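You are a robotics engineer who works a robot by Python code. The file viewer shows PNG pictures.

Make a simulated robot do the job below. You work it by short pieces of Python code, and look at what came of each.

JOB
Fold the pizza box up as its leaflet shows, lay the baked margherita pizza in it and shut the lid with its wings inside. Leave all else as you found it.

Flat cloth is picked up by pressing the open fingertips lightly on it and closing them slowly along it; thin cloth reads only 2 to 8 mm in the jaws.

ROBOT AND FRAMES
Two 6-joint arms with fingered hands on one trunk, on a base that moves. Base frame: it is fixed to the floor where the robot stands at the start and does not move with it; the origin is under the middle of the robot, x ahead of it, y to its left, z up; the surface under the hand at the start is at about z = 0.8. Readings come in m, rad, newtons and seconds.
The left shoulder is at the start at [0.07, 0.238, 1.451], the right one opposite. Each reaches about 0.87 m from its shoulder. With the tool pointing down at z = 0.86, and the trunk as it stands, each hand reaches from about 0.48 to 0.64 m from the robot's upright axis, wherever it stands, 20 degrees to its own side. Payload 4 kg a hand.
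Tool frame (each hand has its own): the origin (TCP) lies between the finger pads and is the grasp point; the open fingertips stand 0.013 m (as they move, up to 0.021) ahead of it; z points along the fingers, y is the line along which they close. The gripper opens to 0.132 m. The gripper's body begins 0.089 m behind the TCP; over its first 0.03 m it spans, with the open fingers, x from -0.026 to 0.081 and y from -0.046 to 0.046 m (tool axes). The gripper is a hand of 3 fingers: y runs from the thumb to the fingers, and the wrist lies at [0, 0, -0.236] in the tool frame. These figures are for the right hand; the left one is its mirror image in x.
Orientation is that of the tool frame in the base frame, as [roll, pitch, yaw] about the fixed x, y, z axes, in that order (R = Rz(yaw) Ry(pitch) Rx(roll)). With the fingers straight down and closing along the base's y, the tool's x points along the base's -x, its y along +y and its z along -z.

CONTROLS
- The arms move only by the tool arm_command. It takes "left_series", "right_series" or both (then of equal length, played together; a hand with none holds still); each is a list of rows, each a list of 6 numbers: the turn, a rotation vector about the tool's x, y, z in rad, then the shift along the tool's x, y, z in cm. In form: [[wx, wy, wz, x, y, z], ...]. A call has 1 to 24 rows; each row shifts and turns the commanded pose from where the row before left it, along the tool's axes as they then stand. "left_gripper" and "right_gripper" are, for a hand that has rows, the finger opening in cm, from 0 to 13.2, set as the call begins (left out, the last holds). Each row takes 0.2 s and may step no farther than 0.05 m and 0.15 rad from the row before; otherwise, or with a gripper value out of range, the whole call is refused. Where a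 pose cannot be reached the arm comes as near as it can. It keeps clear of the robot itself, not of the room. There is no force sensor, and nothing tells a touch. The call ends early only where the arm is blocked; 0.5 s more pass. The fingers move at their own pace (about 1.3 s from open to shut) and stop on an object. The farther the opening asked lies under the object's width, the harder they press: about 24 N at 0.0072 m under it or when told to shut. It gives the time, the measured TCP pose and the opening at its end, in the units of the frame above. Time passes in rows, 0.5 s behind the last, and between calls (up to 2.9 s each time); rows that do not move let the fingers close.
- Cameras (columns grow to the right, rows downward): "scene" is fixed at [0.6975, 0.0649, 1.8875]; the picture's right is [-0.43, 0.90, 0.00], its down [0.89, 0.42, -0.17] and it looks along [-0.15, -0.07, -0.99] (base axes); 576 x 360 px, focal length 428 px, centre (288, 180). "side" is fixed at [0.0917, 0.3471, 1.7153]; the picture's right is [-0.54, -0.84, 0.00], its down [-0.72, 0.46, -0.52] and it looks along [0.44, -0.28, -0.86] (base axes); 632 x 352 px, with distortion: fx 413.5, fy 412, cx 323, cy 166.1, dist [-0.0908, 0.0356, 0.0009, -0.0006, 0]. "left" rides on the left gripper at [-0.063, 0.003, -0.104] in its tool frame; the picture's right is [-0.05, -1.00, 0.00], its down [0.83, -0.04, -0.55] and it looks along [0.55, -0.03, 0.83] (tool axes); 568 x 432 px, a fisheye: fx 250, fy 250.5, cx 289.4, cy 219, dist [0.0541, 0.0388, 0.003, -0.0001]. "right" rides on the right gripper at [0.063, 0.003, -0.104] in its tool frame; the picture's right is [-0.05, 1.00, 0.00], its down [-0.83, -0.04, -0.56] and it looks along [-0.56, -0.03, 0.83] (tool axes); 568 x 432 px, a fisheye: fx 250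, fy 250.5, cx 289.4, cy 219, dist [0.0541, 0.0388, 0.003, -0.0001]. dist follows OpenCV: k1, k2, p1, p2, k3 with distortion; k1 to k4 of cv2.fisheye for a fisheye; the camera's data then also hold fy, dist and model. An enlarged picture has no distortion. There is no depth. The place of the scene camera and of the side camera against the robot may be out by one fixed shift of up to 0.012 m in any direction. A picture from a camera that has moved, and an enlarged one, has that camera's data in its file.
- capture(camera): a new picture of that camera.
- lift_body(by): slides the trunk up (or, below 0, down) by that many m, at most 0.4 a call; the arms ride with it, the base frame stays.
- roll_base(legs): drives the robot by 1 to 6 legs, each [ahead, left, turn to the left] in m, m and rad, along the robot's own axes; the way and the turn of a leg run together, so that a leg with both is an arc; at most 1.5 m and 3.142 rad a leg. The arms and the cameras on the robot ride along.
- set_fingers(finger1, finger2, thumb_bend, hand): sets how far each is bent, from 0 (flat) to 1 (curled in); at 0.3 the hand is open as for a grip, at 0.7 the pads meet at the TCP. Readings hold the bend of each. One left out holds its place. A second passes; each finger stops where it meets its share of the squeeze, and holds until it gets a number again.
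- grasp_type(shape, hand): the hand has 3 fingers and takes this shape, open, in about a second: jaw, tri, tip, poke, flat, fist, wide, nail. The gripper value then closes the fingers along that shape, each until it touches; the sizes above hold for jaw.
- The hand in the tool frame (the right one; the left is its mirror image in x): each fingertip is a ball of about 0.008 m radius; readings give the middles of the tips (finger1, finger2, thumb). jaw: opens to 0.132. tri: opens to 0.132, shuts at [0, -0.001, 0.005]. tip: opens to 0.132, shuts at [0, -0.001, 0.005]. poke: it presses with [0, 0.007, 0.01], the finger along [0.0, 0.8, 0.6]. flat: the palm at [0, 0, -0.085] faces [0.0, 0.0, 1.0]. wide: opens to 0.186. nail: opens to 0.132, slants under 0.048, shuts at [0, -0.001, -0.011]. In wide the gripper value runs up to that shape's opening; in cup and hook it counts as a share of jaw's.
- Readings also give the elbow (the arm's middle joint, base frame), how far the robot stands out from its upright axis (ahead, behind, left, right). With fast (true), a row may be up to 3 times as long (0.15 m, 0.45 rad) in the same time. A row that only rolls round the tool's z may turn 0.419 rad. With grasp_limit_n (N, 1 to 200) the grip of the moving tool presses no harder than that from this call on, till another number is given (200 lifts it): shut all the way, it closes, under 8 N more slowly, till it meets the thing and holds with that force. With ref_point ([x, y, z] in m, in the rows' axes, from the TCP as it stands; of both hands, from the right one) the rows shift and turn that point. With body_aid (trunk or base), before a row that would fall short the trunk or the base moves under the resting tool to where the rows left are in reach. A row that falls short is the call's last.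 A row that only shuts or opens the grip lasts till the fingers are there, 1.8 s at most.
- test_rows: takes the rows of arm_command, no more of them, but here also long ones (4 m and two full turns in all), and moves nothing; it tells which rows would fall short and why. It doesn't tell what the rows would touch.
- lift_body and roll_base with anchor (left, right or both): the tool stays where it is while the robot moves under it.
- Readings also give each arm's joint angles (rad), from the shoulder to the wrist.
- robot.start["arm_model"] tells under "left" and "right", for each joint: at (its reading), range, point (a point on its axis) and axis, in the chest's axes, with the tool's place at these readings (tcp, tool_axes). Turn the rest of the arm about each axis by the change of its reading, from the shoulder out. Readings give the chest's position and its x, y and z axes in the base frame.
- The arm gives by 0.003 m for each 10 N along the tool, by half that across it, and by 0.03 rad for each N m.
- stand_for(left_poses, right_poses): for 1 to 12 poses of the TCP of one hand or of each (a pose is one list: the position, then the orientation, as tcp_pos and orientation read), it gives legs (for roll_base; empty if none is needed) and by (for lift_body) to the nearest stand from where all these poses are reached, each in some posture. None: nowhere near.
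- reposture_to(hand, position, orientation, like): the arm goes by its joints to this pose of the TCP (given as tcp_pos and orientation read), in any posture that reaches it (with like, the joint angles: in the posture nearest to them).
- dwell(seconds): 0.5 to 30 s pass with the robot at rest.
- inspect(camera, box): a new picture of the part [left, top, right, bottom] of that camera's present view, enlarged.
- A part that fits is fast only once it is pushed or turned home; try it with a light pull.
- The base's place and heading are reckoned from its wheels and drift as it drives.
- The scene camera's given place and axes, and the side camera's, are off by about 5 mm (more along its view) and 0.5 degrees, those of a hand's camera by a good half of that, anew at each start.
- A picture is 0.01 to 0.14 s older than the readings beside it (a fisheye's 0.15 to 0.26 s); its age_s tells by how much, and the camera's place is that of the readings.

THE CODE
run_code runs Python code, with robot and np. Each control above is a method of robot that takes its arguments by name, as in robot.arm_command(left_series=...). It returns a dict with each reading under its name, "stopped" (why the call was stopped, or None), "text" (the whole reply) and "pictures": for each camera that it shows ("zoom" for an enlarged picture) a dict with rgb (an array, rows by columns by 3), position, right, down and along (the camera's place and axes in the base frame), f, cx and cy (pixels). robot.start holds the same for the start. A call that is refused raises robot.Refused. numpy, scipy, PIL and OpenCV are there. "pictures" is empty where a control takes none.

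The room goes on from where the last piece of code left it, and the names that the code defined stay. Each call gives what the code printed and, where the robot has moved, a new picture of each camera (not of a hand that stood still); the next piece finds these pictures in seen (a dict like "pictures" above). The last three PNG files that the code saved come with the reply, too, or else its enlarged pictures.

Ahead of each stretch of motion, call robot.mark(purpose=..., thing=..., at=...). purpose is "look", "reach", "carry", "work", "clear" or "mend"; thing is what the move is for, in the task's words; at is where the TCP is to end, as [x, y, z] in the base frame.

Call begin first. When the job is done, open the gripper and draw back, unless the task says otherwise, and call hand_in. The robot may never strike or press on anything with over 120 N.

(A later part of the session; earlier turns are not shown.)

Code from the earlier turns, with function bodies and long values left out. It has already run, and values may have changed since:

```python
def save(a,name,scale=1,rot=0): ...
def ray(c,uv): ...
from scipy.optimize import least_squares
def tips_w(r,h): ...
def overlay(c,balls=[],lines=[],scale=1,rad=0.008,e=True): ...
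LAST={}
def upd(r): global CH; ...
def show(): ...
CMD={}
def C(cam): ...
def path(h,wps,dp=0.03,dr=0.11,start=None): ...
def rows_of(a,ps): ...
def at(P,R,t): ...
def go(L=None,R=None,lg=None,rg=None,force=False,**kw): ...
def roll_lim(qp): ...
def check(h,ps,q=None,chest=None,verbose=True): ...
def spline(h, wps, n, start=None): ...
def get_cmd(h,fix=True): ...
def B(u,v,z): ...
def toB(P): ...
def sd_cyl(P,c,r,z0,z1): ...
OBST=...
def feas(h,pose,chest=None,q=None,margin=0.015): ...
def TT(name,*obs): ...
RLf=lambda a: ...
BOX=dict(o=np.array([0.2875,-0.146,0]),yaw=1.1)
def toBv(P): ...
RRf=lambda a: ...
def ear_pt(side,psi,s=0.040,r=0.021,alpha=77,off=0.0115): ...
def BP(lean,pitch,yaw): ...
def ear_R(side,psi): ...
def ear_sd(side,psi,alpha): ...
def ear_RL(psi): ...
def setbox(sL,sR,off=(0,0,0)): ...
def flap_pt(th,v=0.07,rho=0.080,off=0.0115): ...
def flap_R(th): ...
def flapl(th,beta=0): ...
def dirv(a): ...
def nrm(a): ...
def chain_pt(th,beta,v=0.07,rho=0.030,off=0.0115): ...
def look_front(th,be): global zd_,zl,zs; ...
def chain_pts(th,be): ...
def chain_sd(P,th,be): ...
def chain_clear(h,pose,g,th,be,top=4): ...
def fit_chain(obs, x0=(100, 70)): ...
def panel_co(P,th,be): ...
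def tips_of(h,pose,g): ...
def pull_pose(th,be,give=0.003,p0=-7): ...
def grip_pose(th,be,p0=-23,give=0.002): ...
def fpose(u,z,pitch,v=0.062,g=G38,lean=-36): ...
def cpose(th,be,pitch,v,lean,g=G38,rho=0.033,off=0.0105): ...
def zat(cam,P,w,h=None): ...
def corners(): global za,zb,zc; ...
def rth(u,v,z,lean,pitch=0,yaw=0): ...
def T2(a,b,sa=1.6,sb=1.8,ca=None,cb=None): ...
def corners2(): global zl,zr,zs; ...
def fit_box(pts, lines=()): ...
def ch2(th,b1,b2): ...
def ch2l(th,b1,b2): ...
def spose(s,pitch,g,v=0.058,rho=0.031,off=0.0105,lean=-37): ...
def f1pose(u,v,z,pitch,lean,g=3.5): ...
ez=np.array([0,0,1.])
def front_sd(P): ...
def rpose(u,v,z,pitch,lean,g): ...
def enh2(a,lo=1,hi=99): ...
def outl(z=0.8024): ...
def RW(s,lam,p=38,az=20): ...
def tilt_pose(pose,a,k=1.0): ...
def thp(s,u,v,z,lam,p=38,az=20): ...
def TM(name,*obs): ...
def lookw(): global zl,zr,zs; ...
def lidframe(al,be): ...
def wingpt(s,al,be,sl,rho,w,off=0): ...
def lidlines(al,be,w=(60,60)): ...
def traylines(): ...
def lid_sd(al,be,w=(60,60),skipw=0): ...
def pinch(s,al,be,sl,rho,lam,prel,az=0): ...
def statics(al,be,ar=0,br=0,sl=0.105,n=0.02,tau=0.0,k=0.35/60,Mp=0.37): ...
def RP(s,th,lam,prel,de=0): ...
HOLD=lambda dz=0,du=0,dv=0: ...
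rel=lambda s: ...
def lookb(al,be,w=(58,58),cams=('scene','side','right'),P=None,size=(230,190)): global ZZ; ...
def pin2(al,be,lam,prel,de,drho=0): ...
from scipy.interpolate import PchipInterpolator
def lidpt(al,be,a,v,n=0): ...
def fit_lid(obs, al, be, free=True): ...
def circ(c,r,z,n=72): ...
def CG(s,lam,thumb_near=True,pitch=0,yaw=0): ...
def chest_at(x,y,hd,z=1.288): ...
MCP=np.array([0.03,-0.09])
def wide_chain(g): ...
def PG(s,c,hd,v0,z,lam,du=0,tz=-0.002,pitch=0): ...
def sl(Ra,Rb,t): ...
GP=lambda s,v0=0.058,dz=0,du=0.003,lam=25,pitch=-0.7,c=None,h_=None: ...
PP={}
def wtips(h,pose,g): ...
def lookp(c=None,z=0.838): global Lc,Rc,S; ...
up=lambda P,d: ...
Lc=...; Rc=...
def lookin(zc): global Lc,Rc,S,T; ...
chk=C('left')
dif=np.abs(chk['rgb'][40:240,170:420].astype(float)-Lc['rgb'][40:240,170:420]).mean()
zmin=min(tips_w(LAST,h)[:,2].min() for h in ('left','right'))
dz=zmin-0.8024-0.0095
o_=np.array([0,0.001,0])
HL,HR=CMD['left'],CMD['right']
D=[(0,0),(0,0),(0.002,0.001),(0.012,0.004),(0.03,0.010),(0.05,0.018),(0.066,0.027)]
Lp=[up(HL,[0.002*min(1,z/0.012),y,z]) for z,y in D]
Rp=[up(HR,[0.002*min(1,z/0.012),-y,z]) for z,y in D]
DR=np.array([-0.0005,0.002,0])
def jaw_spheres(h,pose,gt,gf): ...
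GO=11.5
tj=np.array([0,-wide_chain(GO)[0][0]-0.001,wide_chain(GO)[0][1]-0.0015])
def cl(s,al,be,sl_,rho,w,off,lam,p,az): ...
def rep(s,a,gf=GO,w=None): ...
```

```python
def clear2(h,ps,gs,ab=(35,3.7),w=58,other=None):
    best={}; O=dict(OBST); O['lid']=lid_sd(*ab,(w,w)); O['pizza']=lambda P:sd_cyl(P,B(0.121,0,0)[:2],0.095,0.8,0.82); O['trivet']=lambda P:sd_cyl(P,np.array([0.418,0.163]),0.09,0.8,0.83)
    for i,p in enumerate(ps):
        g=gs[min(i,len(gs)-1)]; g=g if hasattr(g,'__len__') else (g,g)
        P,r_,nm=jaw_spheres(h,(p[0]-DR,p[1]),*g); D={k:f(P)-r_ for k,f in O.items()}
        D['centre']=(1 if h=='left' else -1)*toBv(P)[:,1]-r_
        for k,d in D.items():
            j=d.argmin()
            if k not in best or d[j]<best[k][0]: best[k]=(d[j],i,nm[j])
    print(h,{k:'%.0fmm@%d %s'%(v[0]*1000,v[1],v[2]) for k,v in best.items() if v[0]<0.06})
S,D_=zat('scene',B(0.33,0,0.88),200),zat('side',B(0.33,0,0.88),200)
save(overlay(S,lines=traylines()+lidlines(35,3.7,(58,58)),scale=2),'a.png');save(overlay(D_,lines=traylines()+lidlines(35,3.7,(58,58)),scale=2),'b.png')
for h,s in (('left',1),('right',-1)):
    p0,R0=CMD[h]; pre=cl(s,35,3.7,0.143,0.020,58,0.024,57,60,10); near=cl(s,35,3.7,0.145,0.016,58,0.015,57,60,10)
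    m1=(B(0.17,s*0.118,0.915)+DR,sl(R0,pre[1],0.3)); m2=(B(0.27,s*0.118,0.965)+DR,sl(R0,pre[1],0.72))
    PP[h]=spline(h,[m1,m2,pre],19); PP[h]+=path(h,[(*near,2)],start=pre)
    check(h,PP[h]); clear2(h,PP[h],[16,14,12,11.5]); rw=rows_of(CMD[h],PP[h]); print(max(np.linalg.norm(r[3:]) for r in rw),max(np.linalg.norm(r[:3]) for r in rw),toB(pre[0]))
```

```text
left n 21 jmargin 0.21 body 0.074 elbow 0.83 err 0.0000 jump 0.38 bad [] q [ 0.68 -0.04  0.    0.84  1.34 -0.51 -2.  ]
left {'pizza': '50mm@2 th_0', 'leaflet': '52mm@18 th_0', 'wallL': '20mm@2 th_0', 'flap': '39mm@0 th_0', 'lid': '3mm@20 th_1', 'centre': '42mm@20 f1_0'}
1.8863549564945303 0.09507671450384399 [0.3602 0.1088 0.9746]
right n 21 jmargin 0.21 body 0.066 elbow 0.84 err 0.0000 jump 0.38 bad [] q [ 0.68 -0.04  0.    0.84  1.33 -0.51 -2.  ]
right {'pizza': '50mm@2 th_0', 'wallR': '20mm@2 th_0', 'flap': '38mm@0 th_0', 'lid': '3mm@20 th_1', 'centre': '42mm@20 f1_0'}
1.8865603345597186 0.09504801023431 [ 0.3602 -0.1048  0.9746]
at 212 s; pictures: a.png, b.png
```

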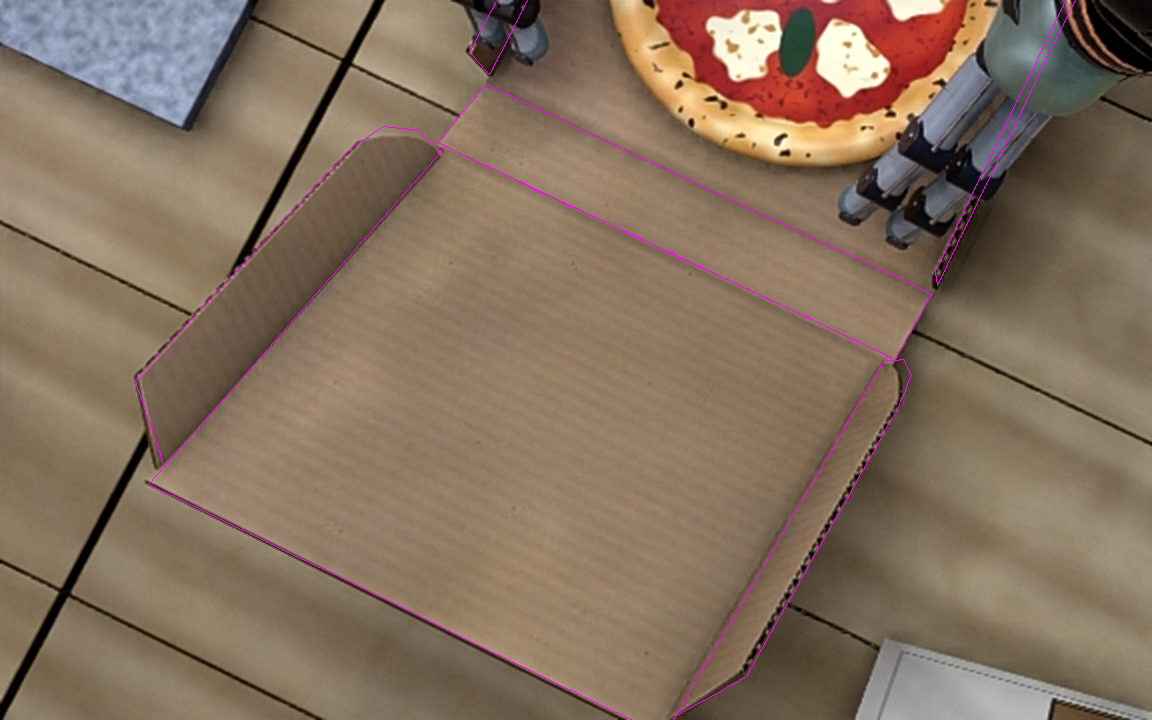

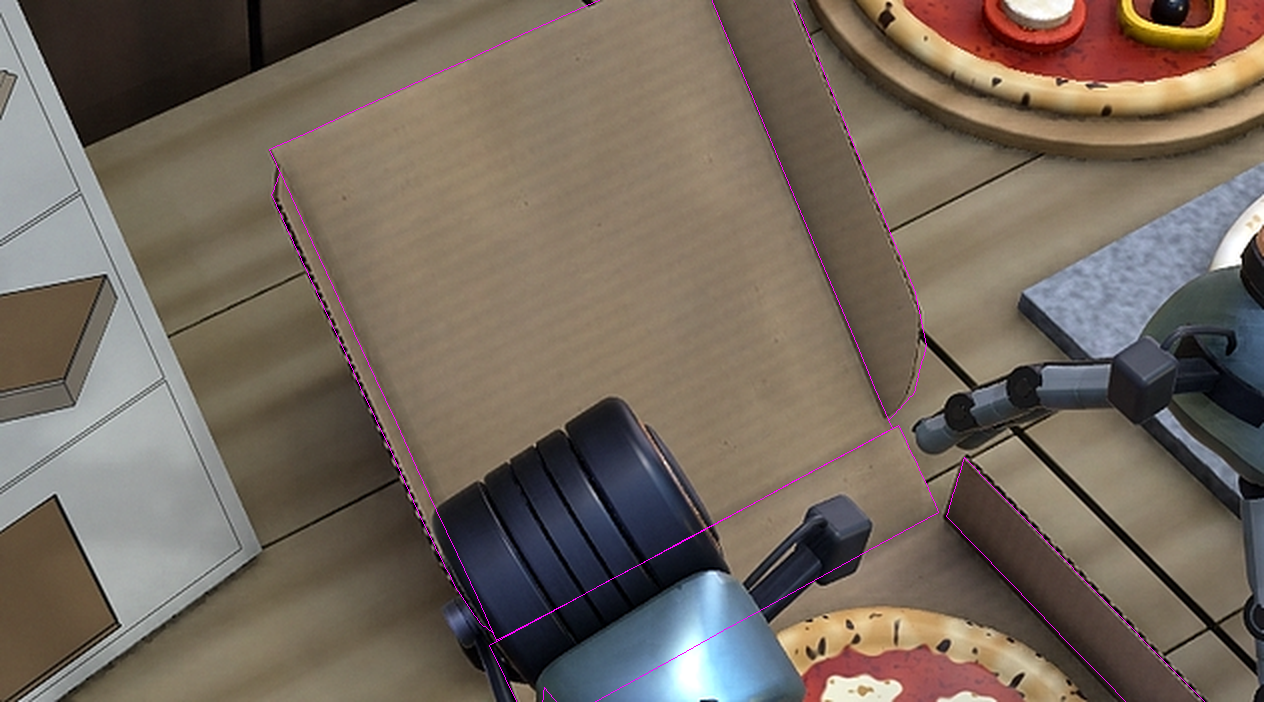

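```python
ok=True
for h,s in (('left',1),('right',-1)):
    p0,R0=CMD[h]; pre=cl(s,35,3.7,0.139,0.020,58,0.023,55,57,10); near=cl(s,35,3.7,0.143,0.016,58,0.015,55,57,10)
    m1=(B(0.17,s*0.118,0.915)+DR,sl(R0,pre[1],0.36)); m2=(B(0.27,s*0.118,0.965)+DR,sl(R0,pre[1],0.80))
    PP[h]=spline(h,[m1,m2,pre],17); PP[h]+=path(h,[(*near,2)],start=pre)
    ok&=check(h,PP[h])[1]; clear2(h,PP[h],[16,14,12,11.5])
if ok:
    robot.mark(purpose='reach',thing='lid wings',at=PP['left'][-1][0].tolist())
    go(L=PP['left'],R=PP['right'],lg=GO,rg=GO); show()
def lookc(al,be,w,size=170,P=None):
    global Lc,Rc,S
    T=list(tips_w(LAST,'left'))+list(tips_w(LAST,'right')); ln=traylines()+lidlines(al,be,w); lo=[[p+DR for p in l] for l in ln]
    Lc,Rc=C('left'),C('right'); S=zat('scene',lidpt(al,be,0.1,0) if P is None else P,size,size*0.8)
    save(overlay(Lc,balls=T[:3],lines=lo,scale=1.8),'a.png');save(overlay(Rc,balls=T[3:],lines=lo,scale=1.8),'b.png');save(overlay(S,balls=[t-DR for t in T],lines=ln,scale=2),'c.png')
    o,Rl=lidframe(al,be); print('tips in lid frame',((np.array(T)-DR-o)@Rl).round(4).tolist())
lookc(35,3.7,(58,58))
```

```text
left n 19 jmargin 0.22 body 0.066 elbow 0.83 err 0.0000 jump 0.39 bad [] q [ 0.7  -0.03  0.    0.83  1.25 -0.57 -1.94]
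left {'pizza': '47mm@2 th_0', 'leaflet': '54mm@16 th_0', 'wallL': '17mm@2 th_0', 'flap': '38mm@0 th_0', 'lid': '3mm@18 th_1', 'centre': '38mm@18 f1_0'}
right n 19 jmargin 0.22 body 0.058 elbow 0.84 err 0.0000 jump 0.39 bad [] q [ 0.7  -0.03  0.    0.84  1.24 -0.57 -1.93]
right {'pizza': '47mm@2 th_0', 'wallR': '16mm@2 th_0', 'flap': '36mm@0 th_0', 'lid': '3mm@18 th_1', 'centre': '38mm@18 f1_0'}
left [ 0.7007 -0.0496  0.9757] gap 0.1141 wide  err(mm) [ 0.2 -1.1  0.9] rot 0.008 
   q [0.677, -0.03, 0.0, 0.883, 1.208, -0.581, -1.897] 
   tips [[0.6876, -0.0967, 1.0201], [0.6996, -0.0811, 1.0351], [0.716, -0.0135, 0.9206]] 
   tool [[-0.0118, 0.0648, 0.0055], [0.0129, 0.0659, 0.0043], [0.0, -0.0675, 0.0042]]
right [ 0.7019 -0.2393  0.9747] gap 0.114 wide  err(mm) [ 0.1 -0.1 -0.1] rot 0.001 
   q [0.672, -0.033, 0.0, 0.885, 1.206, -0.572, -1.897] 
   tips [[0.6872, -0.1924, 1.0201], [0.701, -0.2068, 1.0341], [0.7164, -0.2743, 0.9202]] 
   tool [[0.0121, 0.0657, 0.0043], [-0.0123, 0.0664, 0.0052], [0.0006, -0.0663, 0.0037]]
chest [-0.1026, -0.1505, 1.2878] base [-0.1088, -0.148, 0.005] t 216.7
tips in lid frame [[0.182, 0.0472, 0.1028], [0.2008, 0.0628, 0.1069], [0.1423, 0.1303, 0.007], [0.1811, -0.0484, 0.1034], [0.2006, -0.063, 0.1058], [0.141, -0.1305, 0.0075]]
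at 217 s; pictures: scene, right, left, side, a.png, b.png, c.png
```

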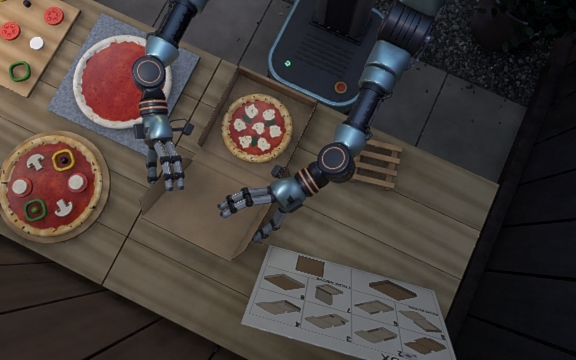

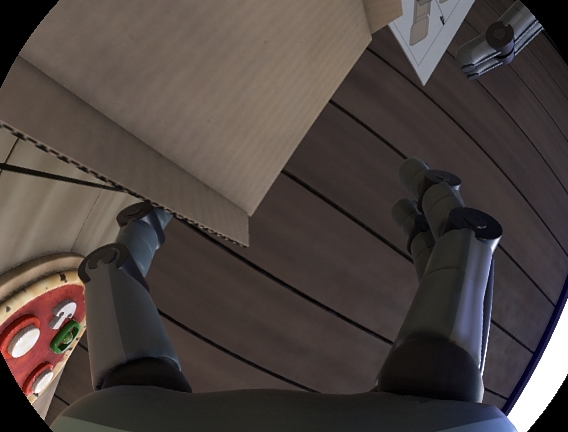

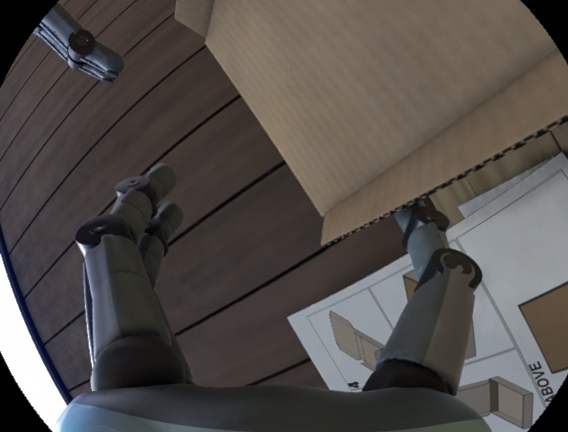

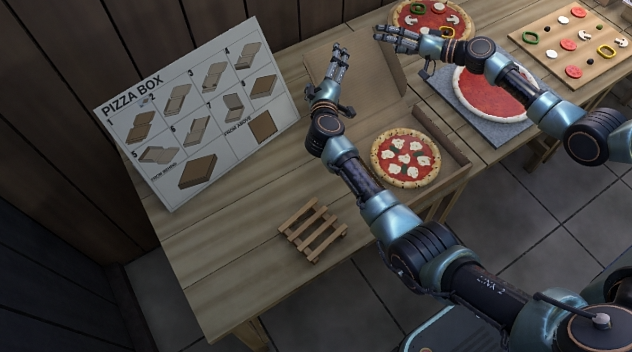

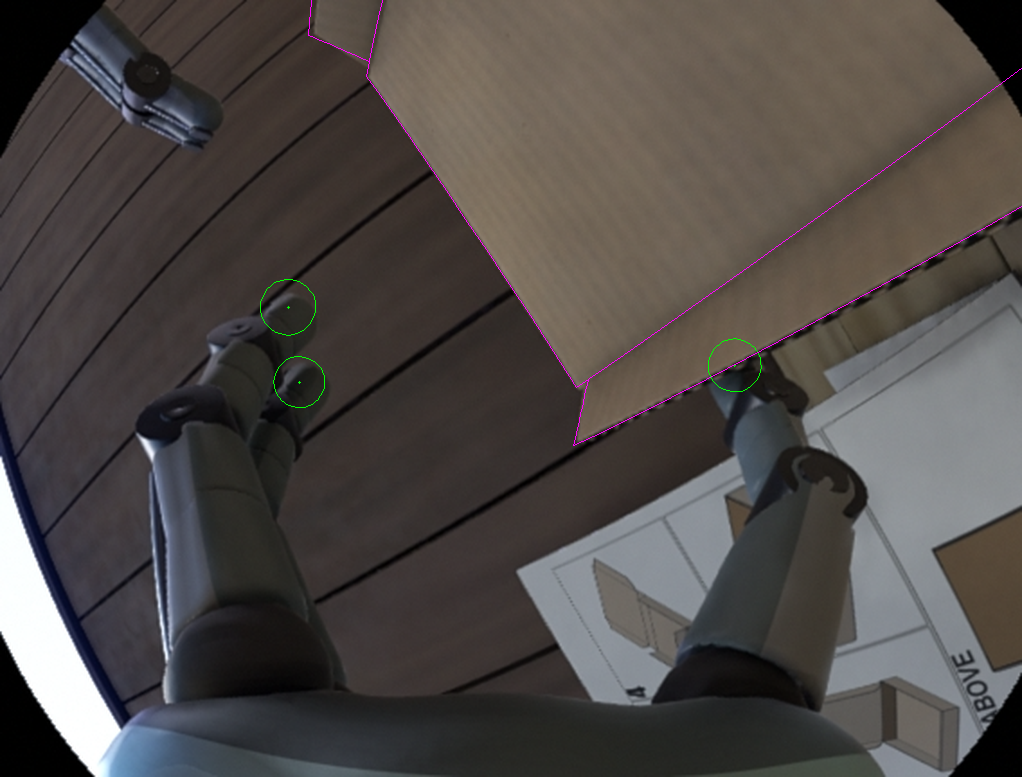

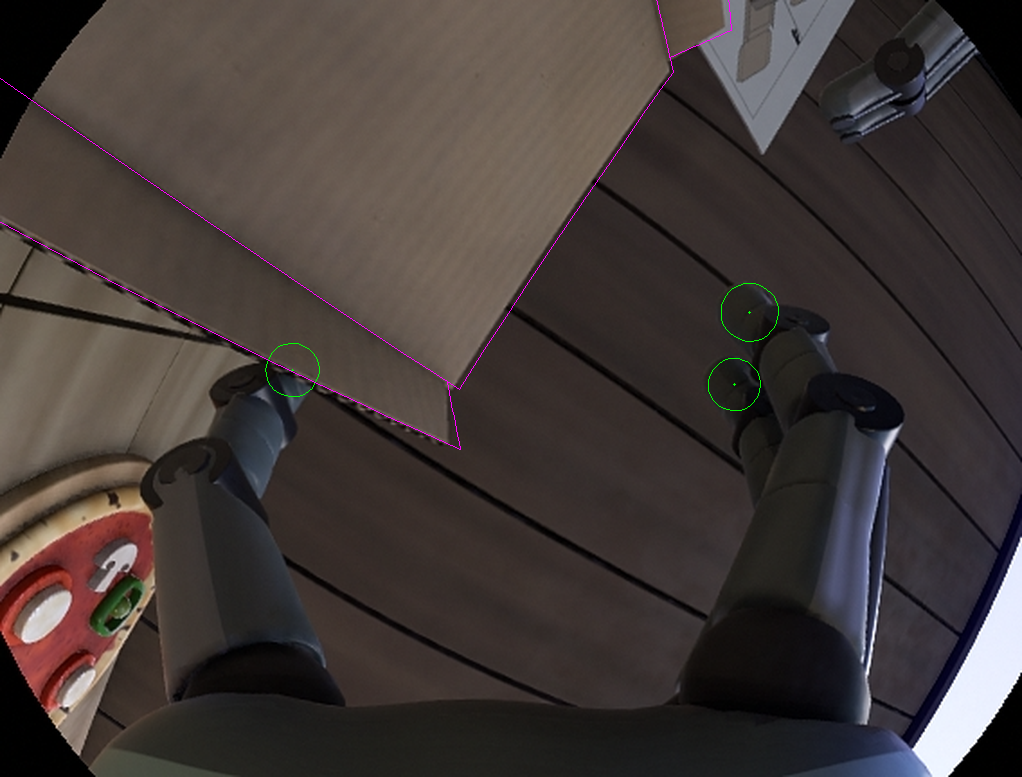

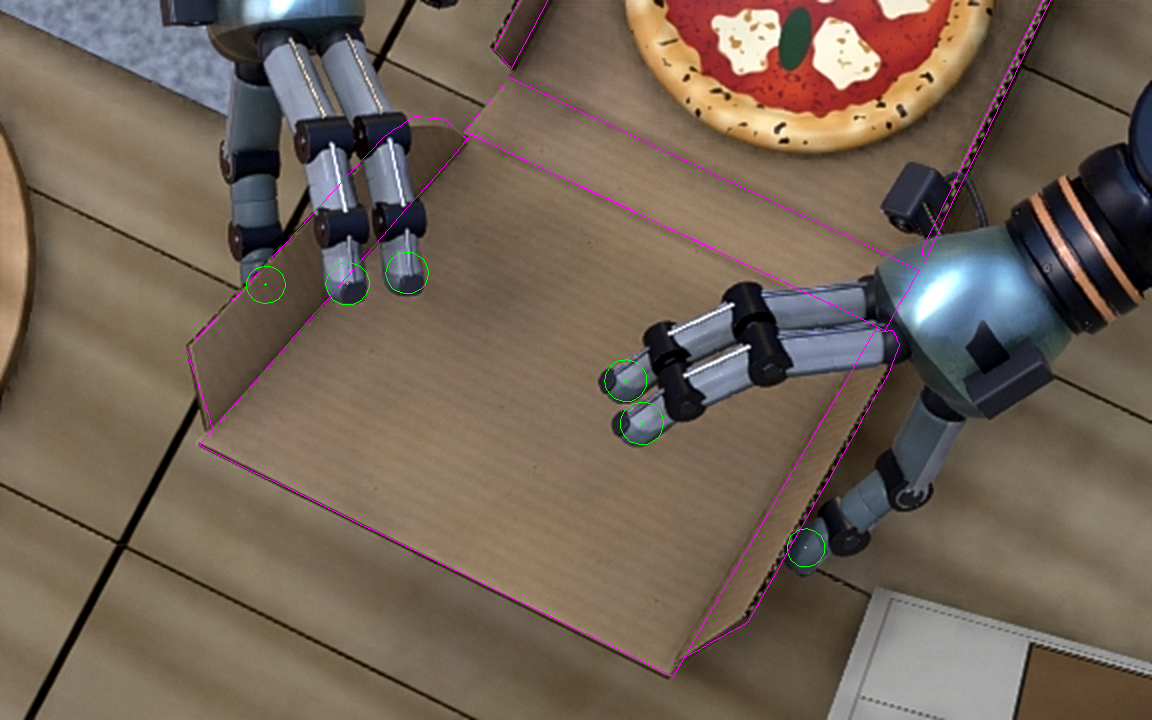

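```python
tj=np.array([0,-0.0668,0.0045])
SQ=[(0.0205,58,0.0125),(0.0205,62,0.009),(0.019,72,0.008),(0.0175,83,0.0065),(0.016,94,0.005)]
for h,s in (('left',1),('right',-1)):
    PP[h]=[cl(s,35+0.4*i,3.7+0.2*i,0.143,r,w,o,55,57,10) for i,(r,w,o) in enumerate(SQ)]; check(h,PP[h])
robot.mark(purpose='work',thing='lid wings, pressed in',at=PP['left'][-1][0].tolist())
go(L=PP['left'],R=PP['right']); show(); lookc(36.6,4.5,(92,92))
```

```text
left n 5 jmargin 0.34 body 0.184 elbow 0.87 err 0.0000 jump 0.04 bad [] q [ 0.65 -0.07  0.    0.96  1.09 -0.58 -1.79]
right n 5 jmargin 0.33 body 0.179 elbow 0.87 err 0.0000 jump 0.04 bad [] q [ 0.65 -0.07  0.    0.96  1.08 -0.58 -1.79]
left [ 0.6901 -0.0649  0.9884] gap 0.115 wide  err(mm) [-0.6  2.5  0.2] rot 0.012 
   q [0.627, -0.063, 0.0, 1.012, 1.049, -0.593, -1.758] 
   tips [[0.6773, -0.1125, 1.0324], [0.6892, -0.097, 1.0475], [0.7043, -0.0266, 0.9321]] 
   tool [[-0.0118, 0.0648, 0.0055], [0.0129, 0.0659, 0.0043], [-0.0003, -0.0695, 0.003]]
right [ 0.6908 -0.2241  0.9884] gap 0.1154 wide  err(mm) [-0.9 -3.6  0.2] rot 0.015 
   q [0.621, -0.07, 0.0, 1.019, 1.037, -0.586, -1.749] 
   tips [[0.6762, -0.1765, 1.0331], [0.6899, -0.1908, 1.0474], [0.706, -0.2626, 0.9326]] 
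   tool [[0.0121, 0.0657, 0.0043], [-0.0123, 0.0664, 0.0052], [-0.0005, -0.0694, 0.0032]]
chest [-0.1028, -0.1505, 1.2878] base [-0.1087, -0.148, 0.005] t 218.2
tips in lid frame [[0.1862, 0.0315, 0.11], [0.2052, 0.047, 0.1135], [0.1411, 0.1172, 0.0162], [0.1855, -0.0324, 0.1115], [0.2051, -0.0469, 0.1133], [0.1415, -0.1188, 0.0166]]
at 219 s; pictures: scene, right, left, side, a.png, b.png, c.png
```

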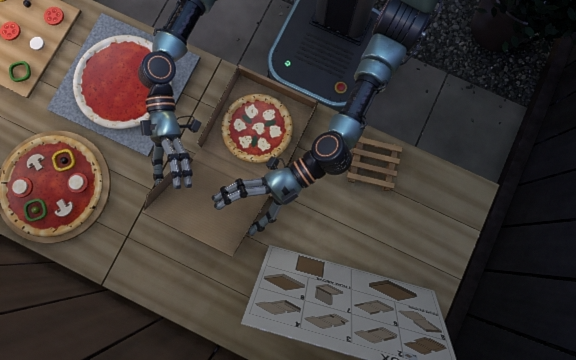

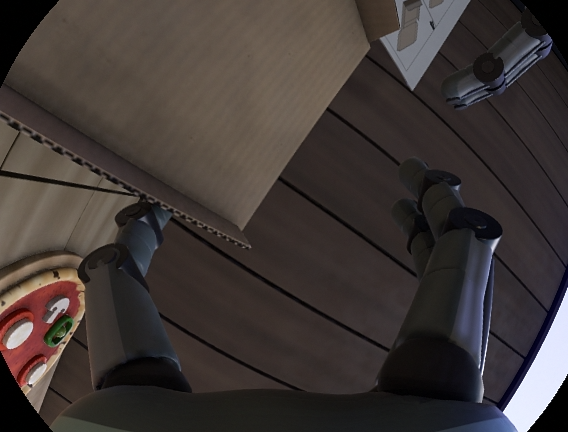

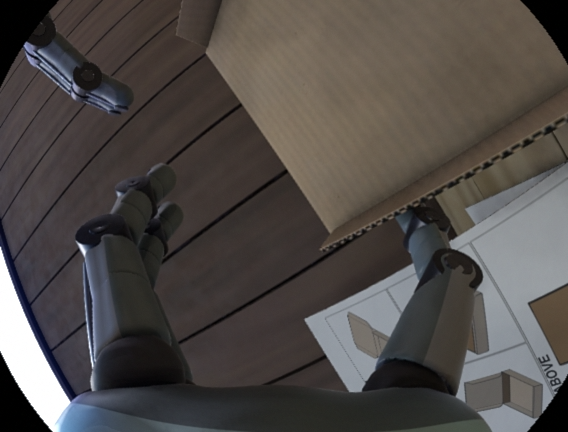

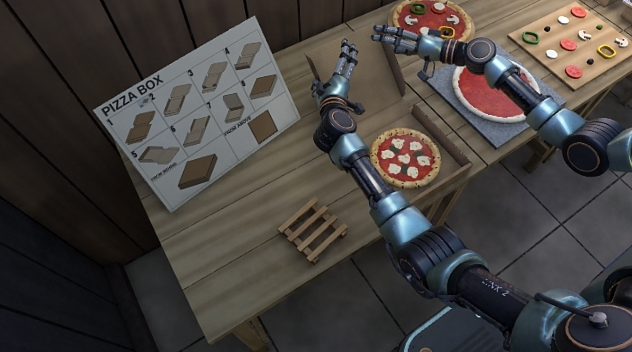

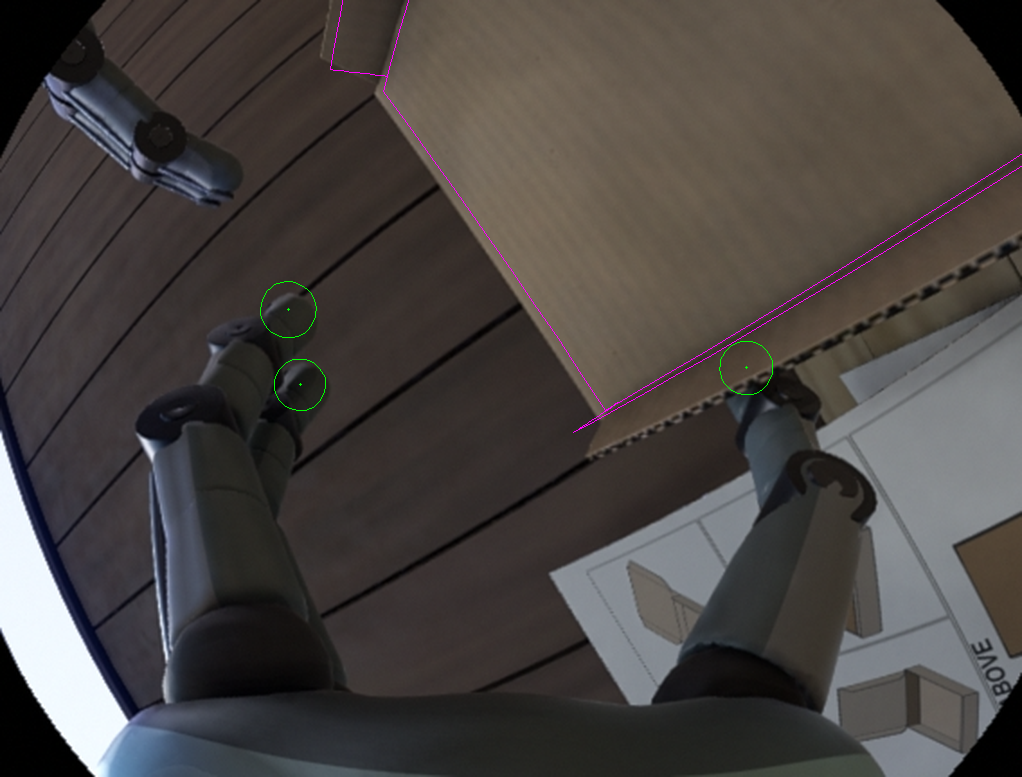

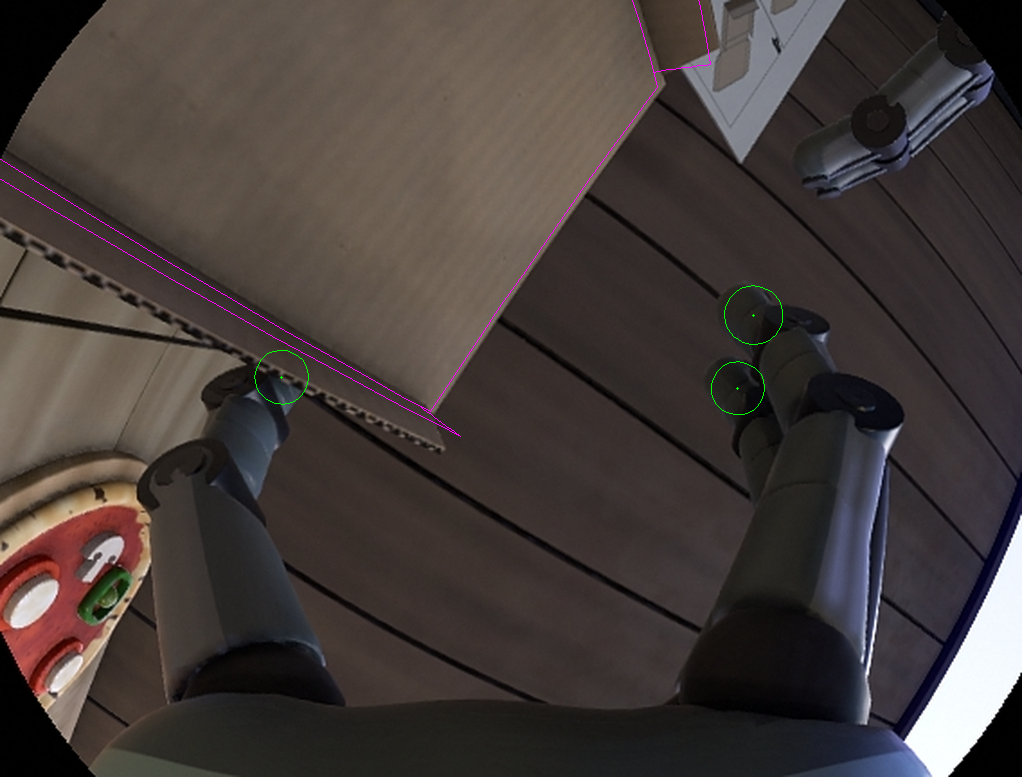

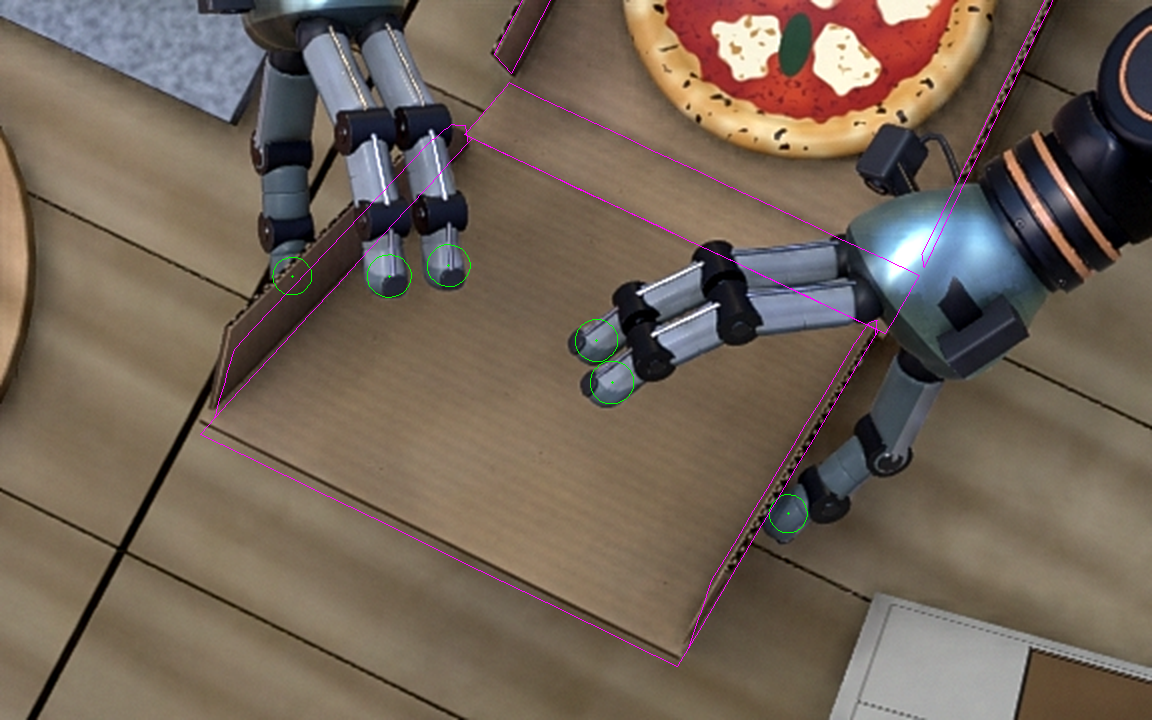

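```python
def fit_all(obs,x0,free=False):
    # obs: (cam,px,scale,kind,s) ; hand cameras see the box shifted by DR
    o0=BOX['o'].copy(); y0=BOX['yaw']
    def pt(k,s,x):
        if k=='corner': return lidpt(x[0],x[1],0.224,s*0.108)
        if k=='root': return lidpt(x[0],x[1],0.0,s*0.112)
        if k=='wing': return wingpt(s,x[0],x[1],0.206,0.0355,x[2 if s>0 else 3])
        if k=='wallrear': return B(0.229,s*0.1125,0.8437)
        if k=='wallfront': return B(0,s*0.1125,0.8437)
    def res(x):
        if free: BOX['o']=np.array([x[4],x[5],0]); BOX['yaw']=x[6]
        r=[]
        for c,px,sc,k,s in obs:
            d=ray(c,np.array(px,float)/sc); P=pt(k,s,x)+(DR if c['position'][2]<1.5 else 0)-c['position']; e=P-d*(P@d); r+=[e@c['right']*1000,e@c['down']*1000]
        return np.r_[r,0.05*(x[:4]-np.array(x0))]
    s=least_squares(res,list(x0)+([o0[0],o0[1],y0] if free else []),x_scale=[1,1,1,1,.001,.001,.3] if free else 1); res(s.x)
    print('al be wL wR',s.x[:4].round(1),'BOX',BOX['o'][:2].round(4),round(BOX['yaw'],2),'res',np.round(s.fun[:-4],1))
    o,Rl=lidframe(*s.x[:2]); print('thumbs',[((tips_w(LAST,h)[2]-DR-o)@Rl).round(4).tolist() for h in ('left','right')]); return s.x[:4]
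ST=fit_all([(Lc,(376,93),1.8,'corner',-1),(Lc,(322,56),1.8,'wing',-1),(Lc,(587,457),1.8,'wing',1),(Rc,(665,84),1.8,'corner',1),(Rc,(720,46),1.8,'wing',1),(Rc,(443,450),1.8,'wing',-1),
 (S,(200,422),2,'corner',-1),(S,(681,657),2,'corner',1),(S,(228,326),2,'wing',-1)],[37,5,80,80])
```

```text
al be wL wR [23.5 21.4 76.4 80.7] BOX [ 0.3416 -0.1483] 0.39 res [ 0.4 -2.  -0.5 -0.4  1.  -0.9 -0.2  0.   0.9  0.3  1.9  1.   1.5  0.2  0.6 -0.7 -0.8  1.4]
thumbs [[0.1444, 0.1172, 0.0165], [0.1448, -0.1188, 0.0169]]
at 219 s; pictures: none, as the robot has not moved
```

```python
KP=np.array([(36.6,4.5,0.143,0.016,0.005,55,57,10),(46,9,0.1425,0.016,0.004,55,58,10),(59,16,0.141,0.016,0.0035,56,57,11),(75,21,0.1395,0.016,0.0035,58,53,12),(88,25,0.139,0.016,0.0035,58,47,14),(93,33,0.139,0.016,0.0035,58,41,16),(93,48,0.139,0.016,0.0035,57,34,18)])
fK=PchipInterpolator(KP[:,0]+KP[:,1],KP)
def clk(s,t,**k):
    a=fK(t); return cl(s,a[0],a[1],a[2]+k.get('dsl',0),a[3]+k.get('drho',0),94,a[4]+k.get('doff',0),*a[5:])
TH=[43,46.5,51,56,61,66,71,75]
for h,s in (('left',1),('right',-1)): PP[h]=[clk(s,t) for t in TH]; check(h,PP[h])
robot.mark(purpose='work',thing='lid of the pizza box, swung shut by its wings',at=PP['left'][-1][0].tolist())
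go(L=PP['left'],R=PP['right']); show(); lookc(59,16,(82,82),size=200,P=B(0.2,0,0.86))
```

```text
left n 8 jmargin 0.31 body 0.068 elbow 1.01 err 0.0000 jump 0.09 bad [] q [ 0.35 -0.09  0.    1.56  0.8  -0.77 -1.44]
right n 8 jmargin 0.30 body 0.060 elbow 1.01 err 0.0000 jump 0.09 bad [] q [ 0.35 -0.1   0.    1.56  0.79 -0.77 -1.44]
left [ 0.5993 -0.0655  1.0349] gap 0.1142 wide  err(mm) [-1.5  2.9  0.9] rot 0.024 
   q [0.332, -0.096, 0.0, 1.602, 0.754, -0.784, -1.415] 
   tips [[0.586, -0.1128, 1.0791], [0.5977, -0.0971, 1.0943], [0.6142, -0.0305, 0.9815]] 
   tool [[-0.0118, 0.0648, 0.0055], [0.0129, 0.0659, 0.0043], [-0.0004, -0.0655, 0.0039]]
right [ 0.5987 -0.2237  1.0348] gap 0.1144 wide  err(mm) [-3.2 -3.   0.8] rot 0.023 
   q [0.326, -0.099, 0.0, 1.606, 0.759, -0.777, -1.422] 
   tips [[0.5832, -0.1766, 1.0798], [0.5968, -0.191, 1.0941], [0.6153, -0.2595, 0.9812]] 
   tool [[0.0121, 0.0657, 0.0043], [-0.0123, 0.0664, 0.0052], [-0.0007, -0.0664, 0.0042]]
chest [-0.1037, -0.15, 1.2872] base [-0.1088, -0.148, 0.005] t 221.6
tips in lid frame [[0.2296, 0.0319, 0.0727], [0.2473, 0.0474, 0.0652], [0.1427, 0.114, 0.0196], [0.2295, -0.0319, 0.0759], [0.2468, -0.0465, 0.0667], [0.1424, -0.115, 0.02]]
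at 222 s; pictures: scene, right, left, side, a.png, b.png, c.png
```

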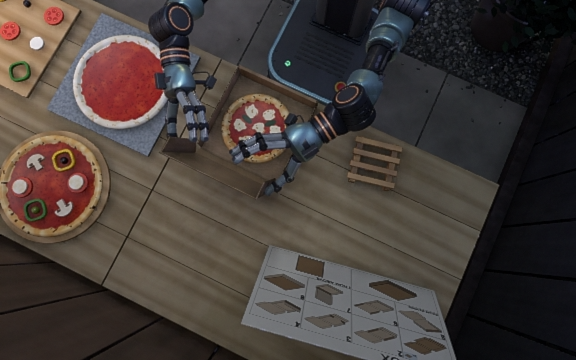

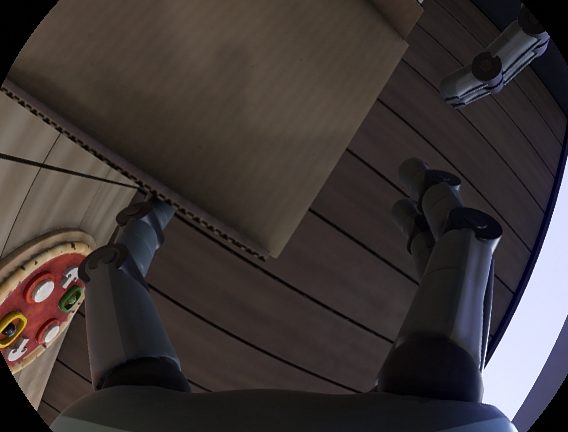

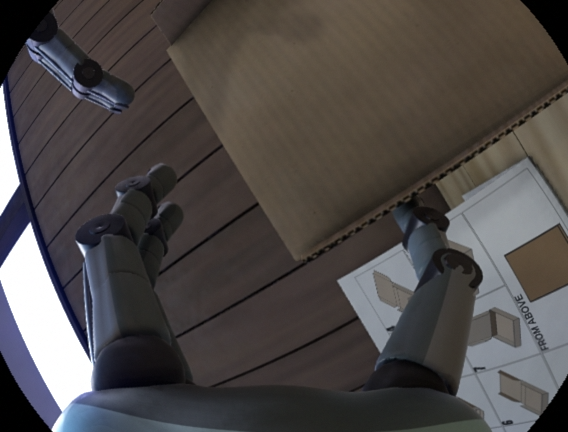

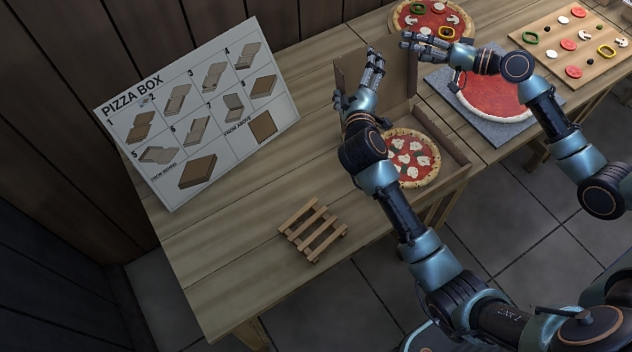

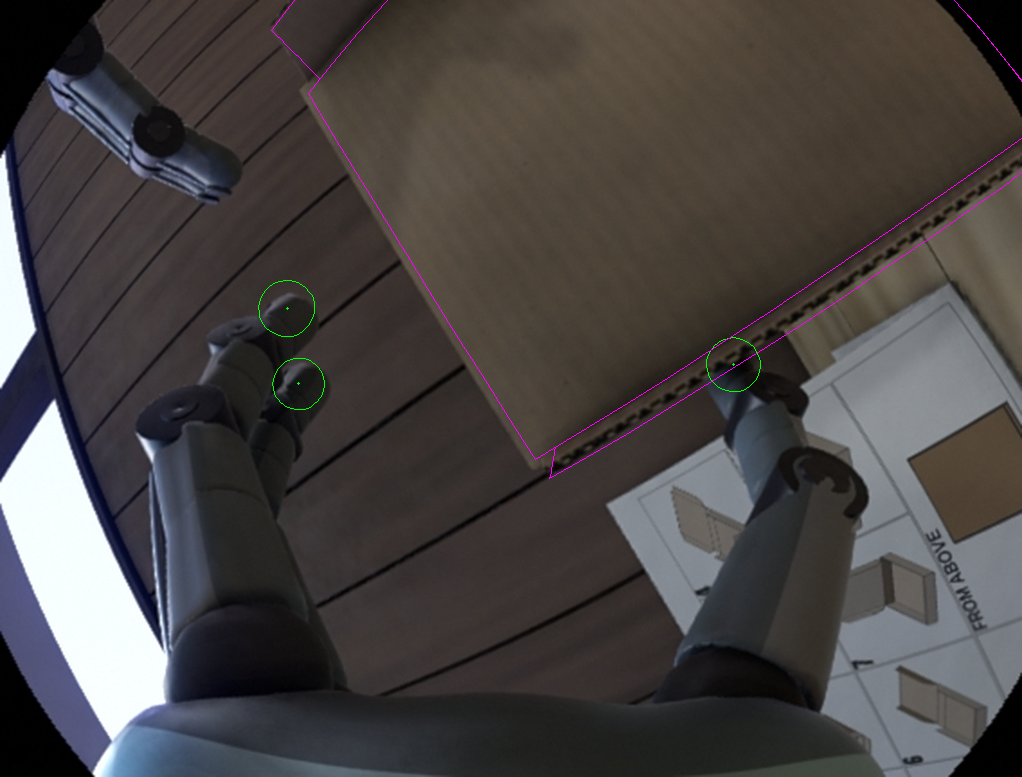

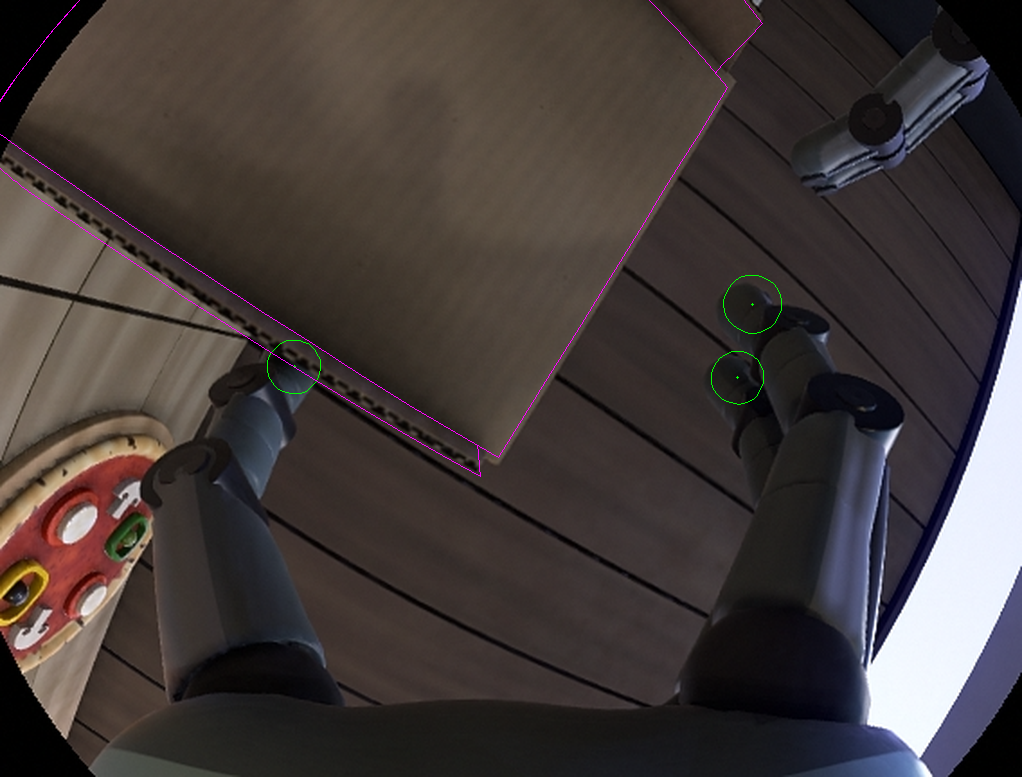

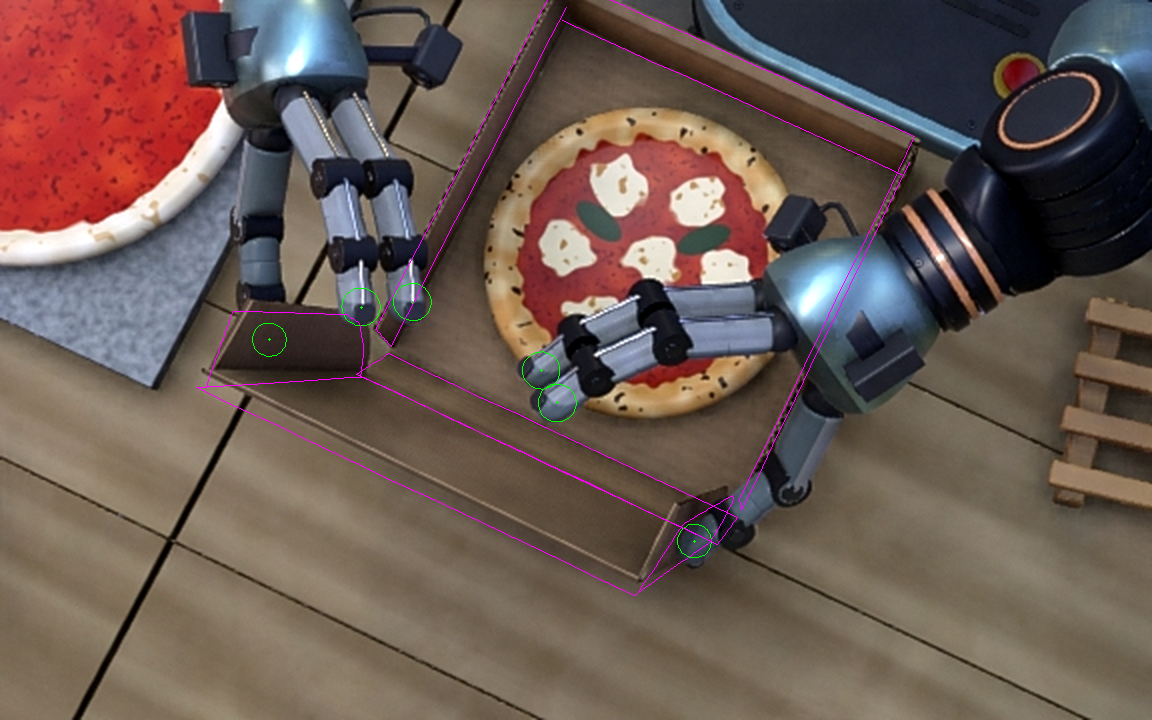

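```python
TH=[78.5,83.5,89,94.5,100,105.5,111,116,120]
for h,s in (('left',1),('right',-1)):
    PP[h]=[clk(s,t,doff=-0.0008*min(1,(t-75)/20)) for t in TH]; check(h,PP[h])
for t,p in zip(TH,PP['left']):
    a=fK(t); P,r_,nm=jaw_spheres('left',(p[0]-DR,p[1]),GO,GO); d=lid_sd(a[0],a[1]+1.5,(90,90))(P)-r_; d[18:22]=1; print(t,'%.3f'%d.min(),nm[d.argmin()],end='; ')
robot.mark(purpose='work',thing='lid of the pizza box, swung shut by its wings',at=PP['left'][-1][0].tolist())
go(L=PP['left'],R=PP['right']); show(); a=fK(120); lookc(a[0],a[1],(90,90),size=220,P=B(0.15,0,0.88))
```

```text
left n 9 jmargin 0.31 body 0.066 elbow 1.61 err 0.0000 jump 0.06 bad [] q [ 0.05  0.04  0.    1.92  1.01 -1.01 -1.46]
right n 9 jmargin 0.30 body 0.061 elbow 1.61 err 0.0000 jump 0.06 bad [] q [ 0.05  0.03  0.    1.92  1.   -1.01 -1.46]
78.5 0.004 th_1; 83.5 0.004 th_1; 89 0.004 th_1; 94.5 0.004 th_1; 100 0.005 th_1; 105.5 0.005 th_1; 111 0.006 th_1; 116 0.007 th_1; 120 0.007 th_1; left [ 0.4674 -0.0644  1.0136] gap 0.1142 wide  err(mm) [-1.2  2.5  1.2] rot 0.026 
   q [0.038, 0.038, 0.0, 1.958, 0.976, -1.016, -1.449] 
   tips [[0.4467, -0.1087, 1.0581], [0.4625, -0.0964, 1.0726], [0.4868, -0.0314, 0.959]] 
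   tool [[-0.0118, 0.0648, 0.0055], [0.0129, 0.0659, 0.0043], [-0.0001, -0.0666, 0.0038]]
right [ 0.4688 -0.2276  1.0132] gap 0.1144 wide  err(mm) [-0.9 -3.6  0.8] rot 0.024 
   q [0.04, 0.031, 0.0, 1.957, 0.972, -1.016, -1.443] 
   tips [[0.4465, -0.184, 1.0588], [0.4639, -0.1948, 1.0722], [0.4885, -0.2594, 0.9588]] 
   tool [[0.0121, 0.0657, 0.0043], [-0.0123, 0.0664, 0.0052], [0.0001, -0.0659, 0.0043]]
chest [-0.1041, -0.1494, 1.2874] base [-0.1088, -0.148, 0.005] t 224.0
tips in lid frame [[0.2481, 0.0369, 0.002], [0.2526, 0.0491, -0.0191], [0.142, 0.1139, 0.0167], [0.249, -0.0384, 0.0021], [0.2519, -0.0493, -0.0195], [0.1417, -0.1141, 0.0167]]
at 224 s; pictures: scene, right, left, side, a.png, b.png, c.png
```

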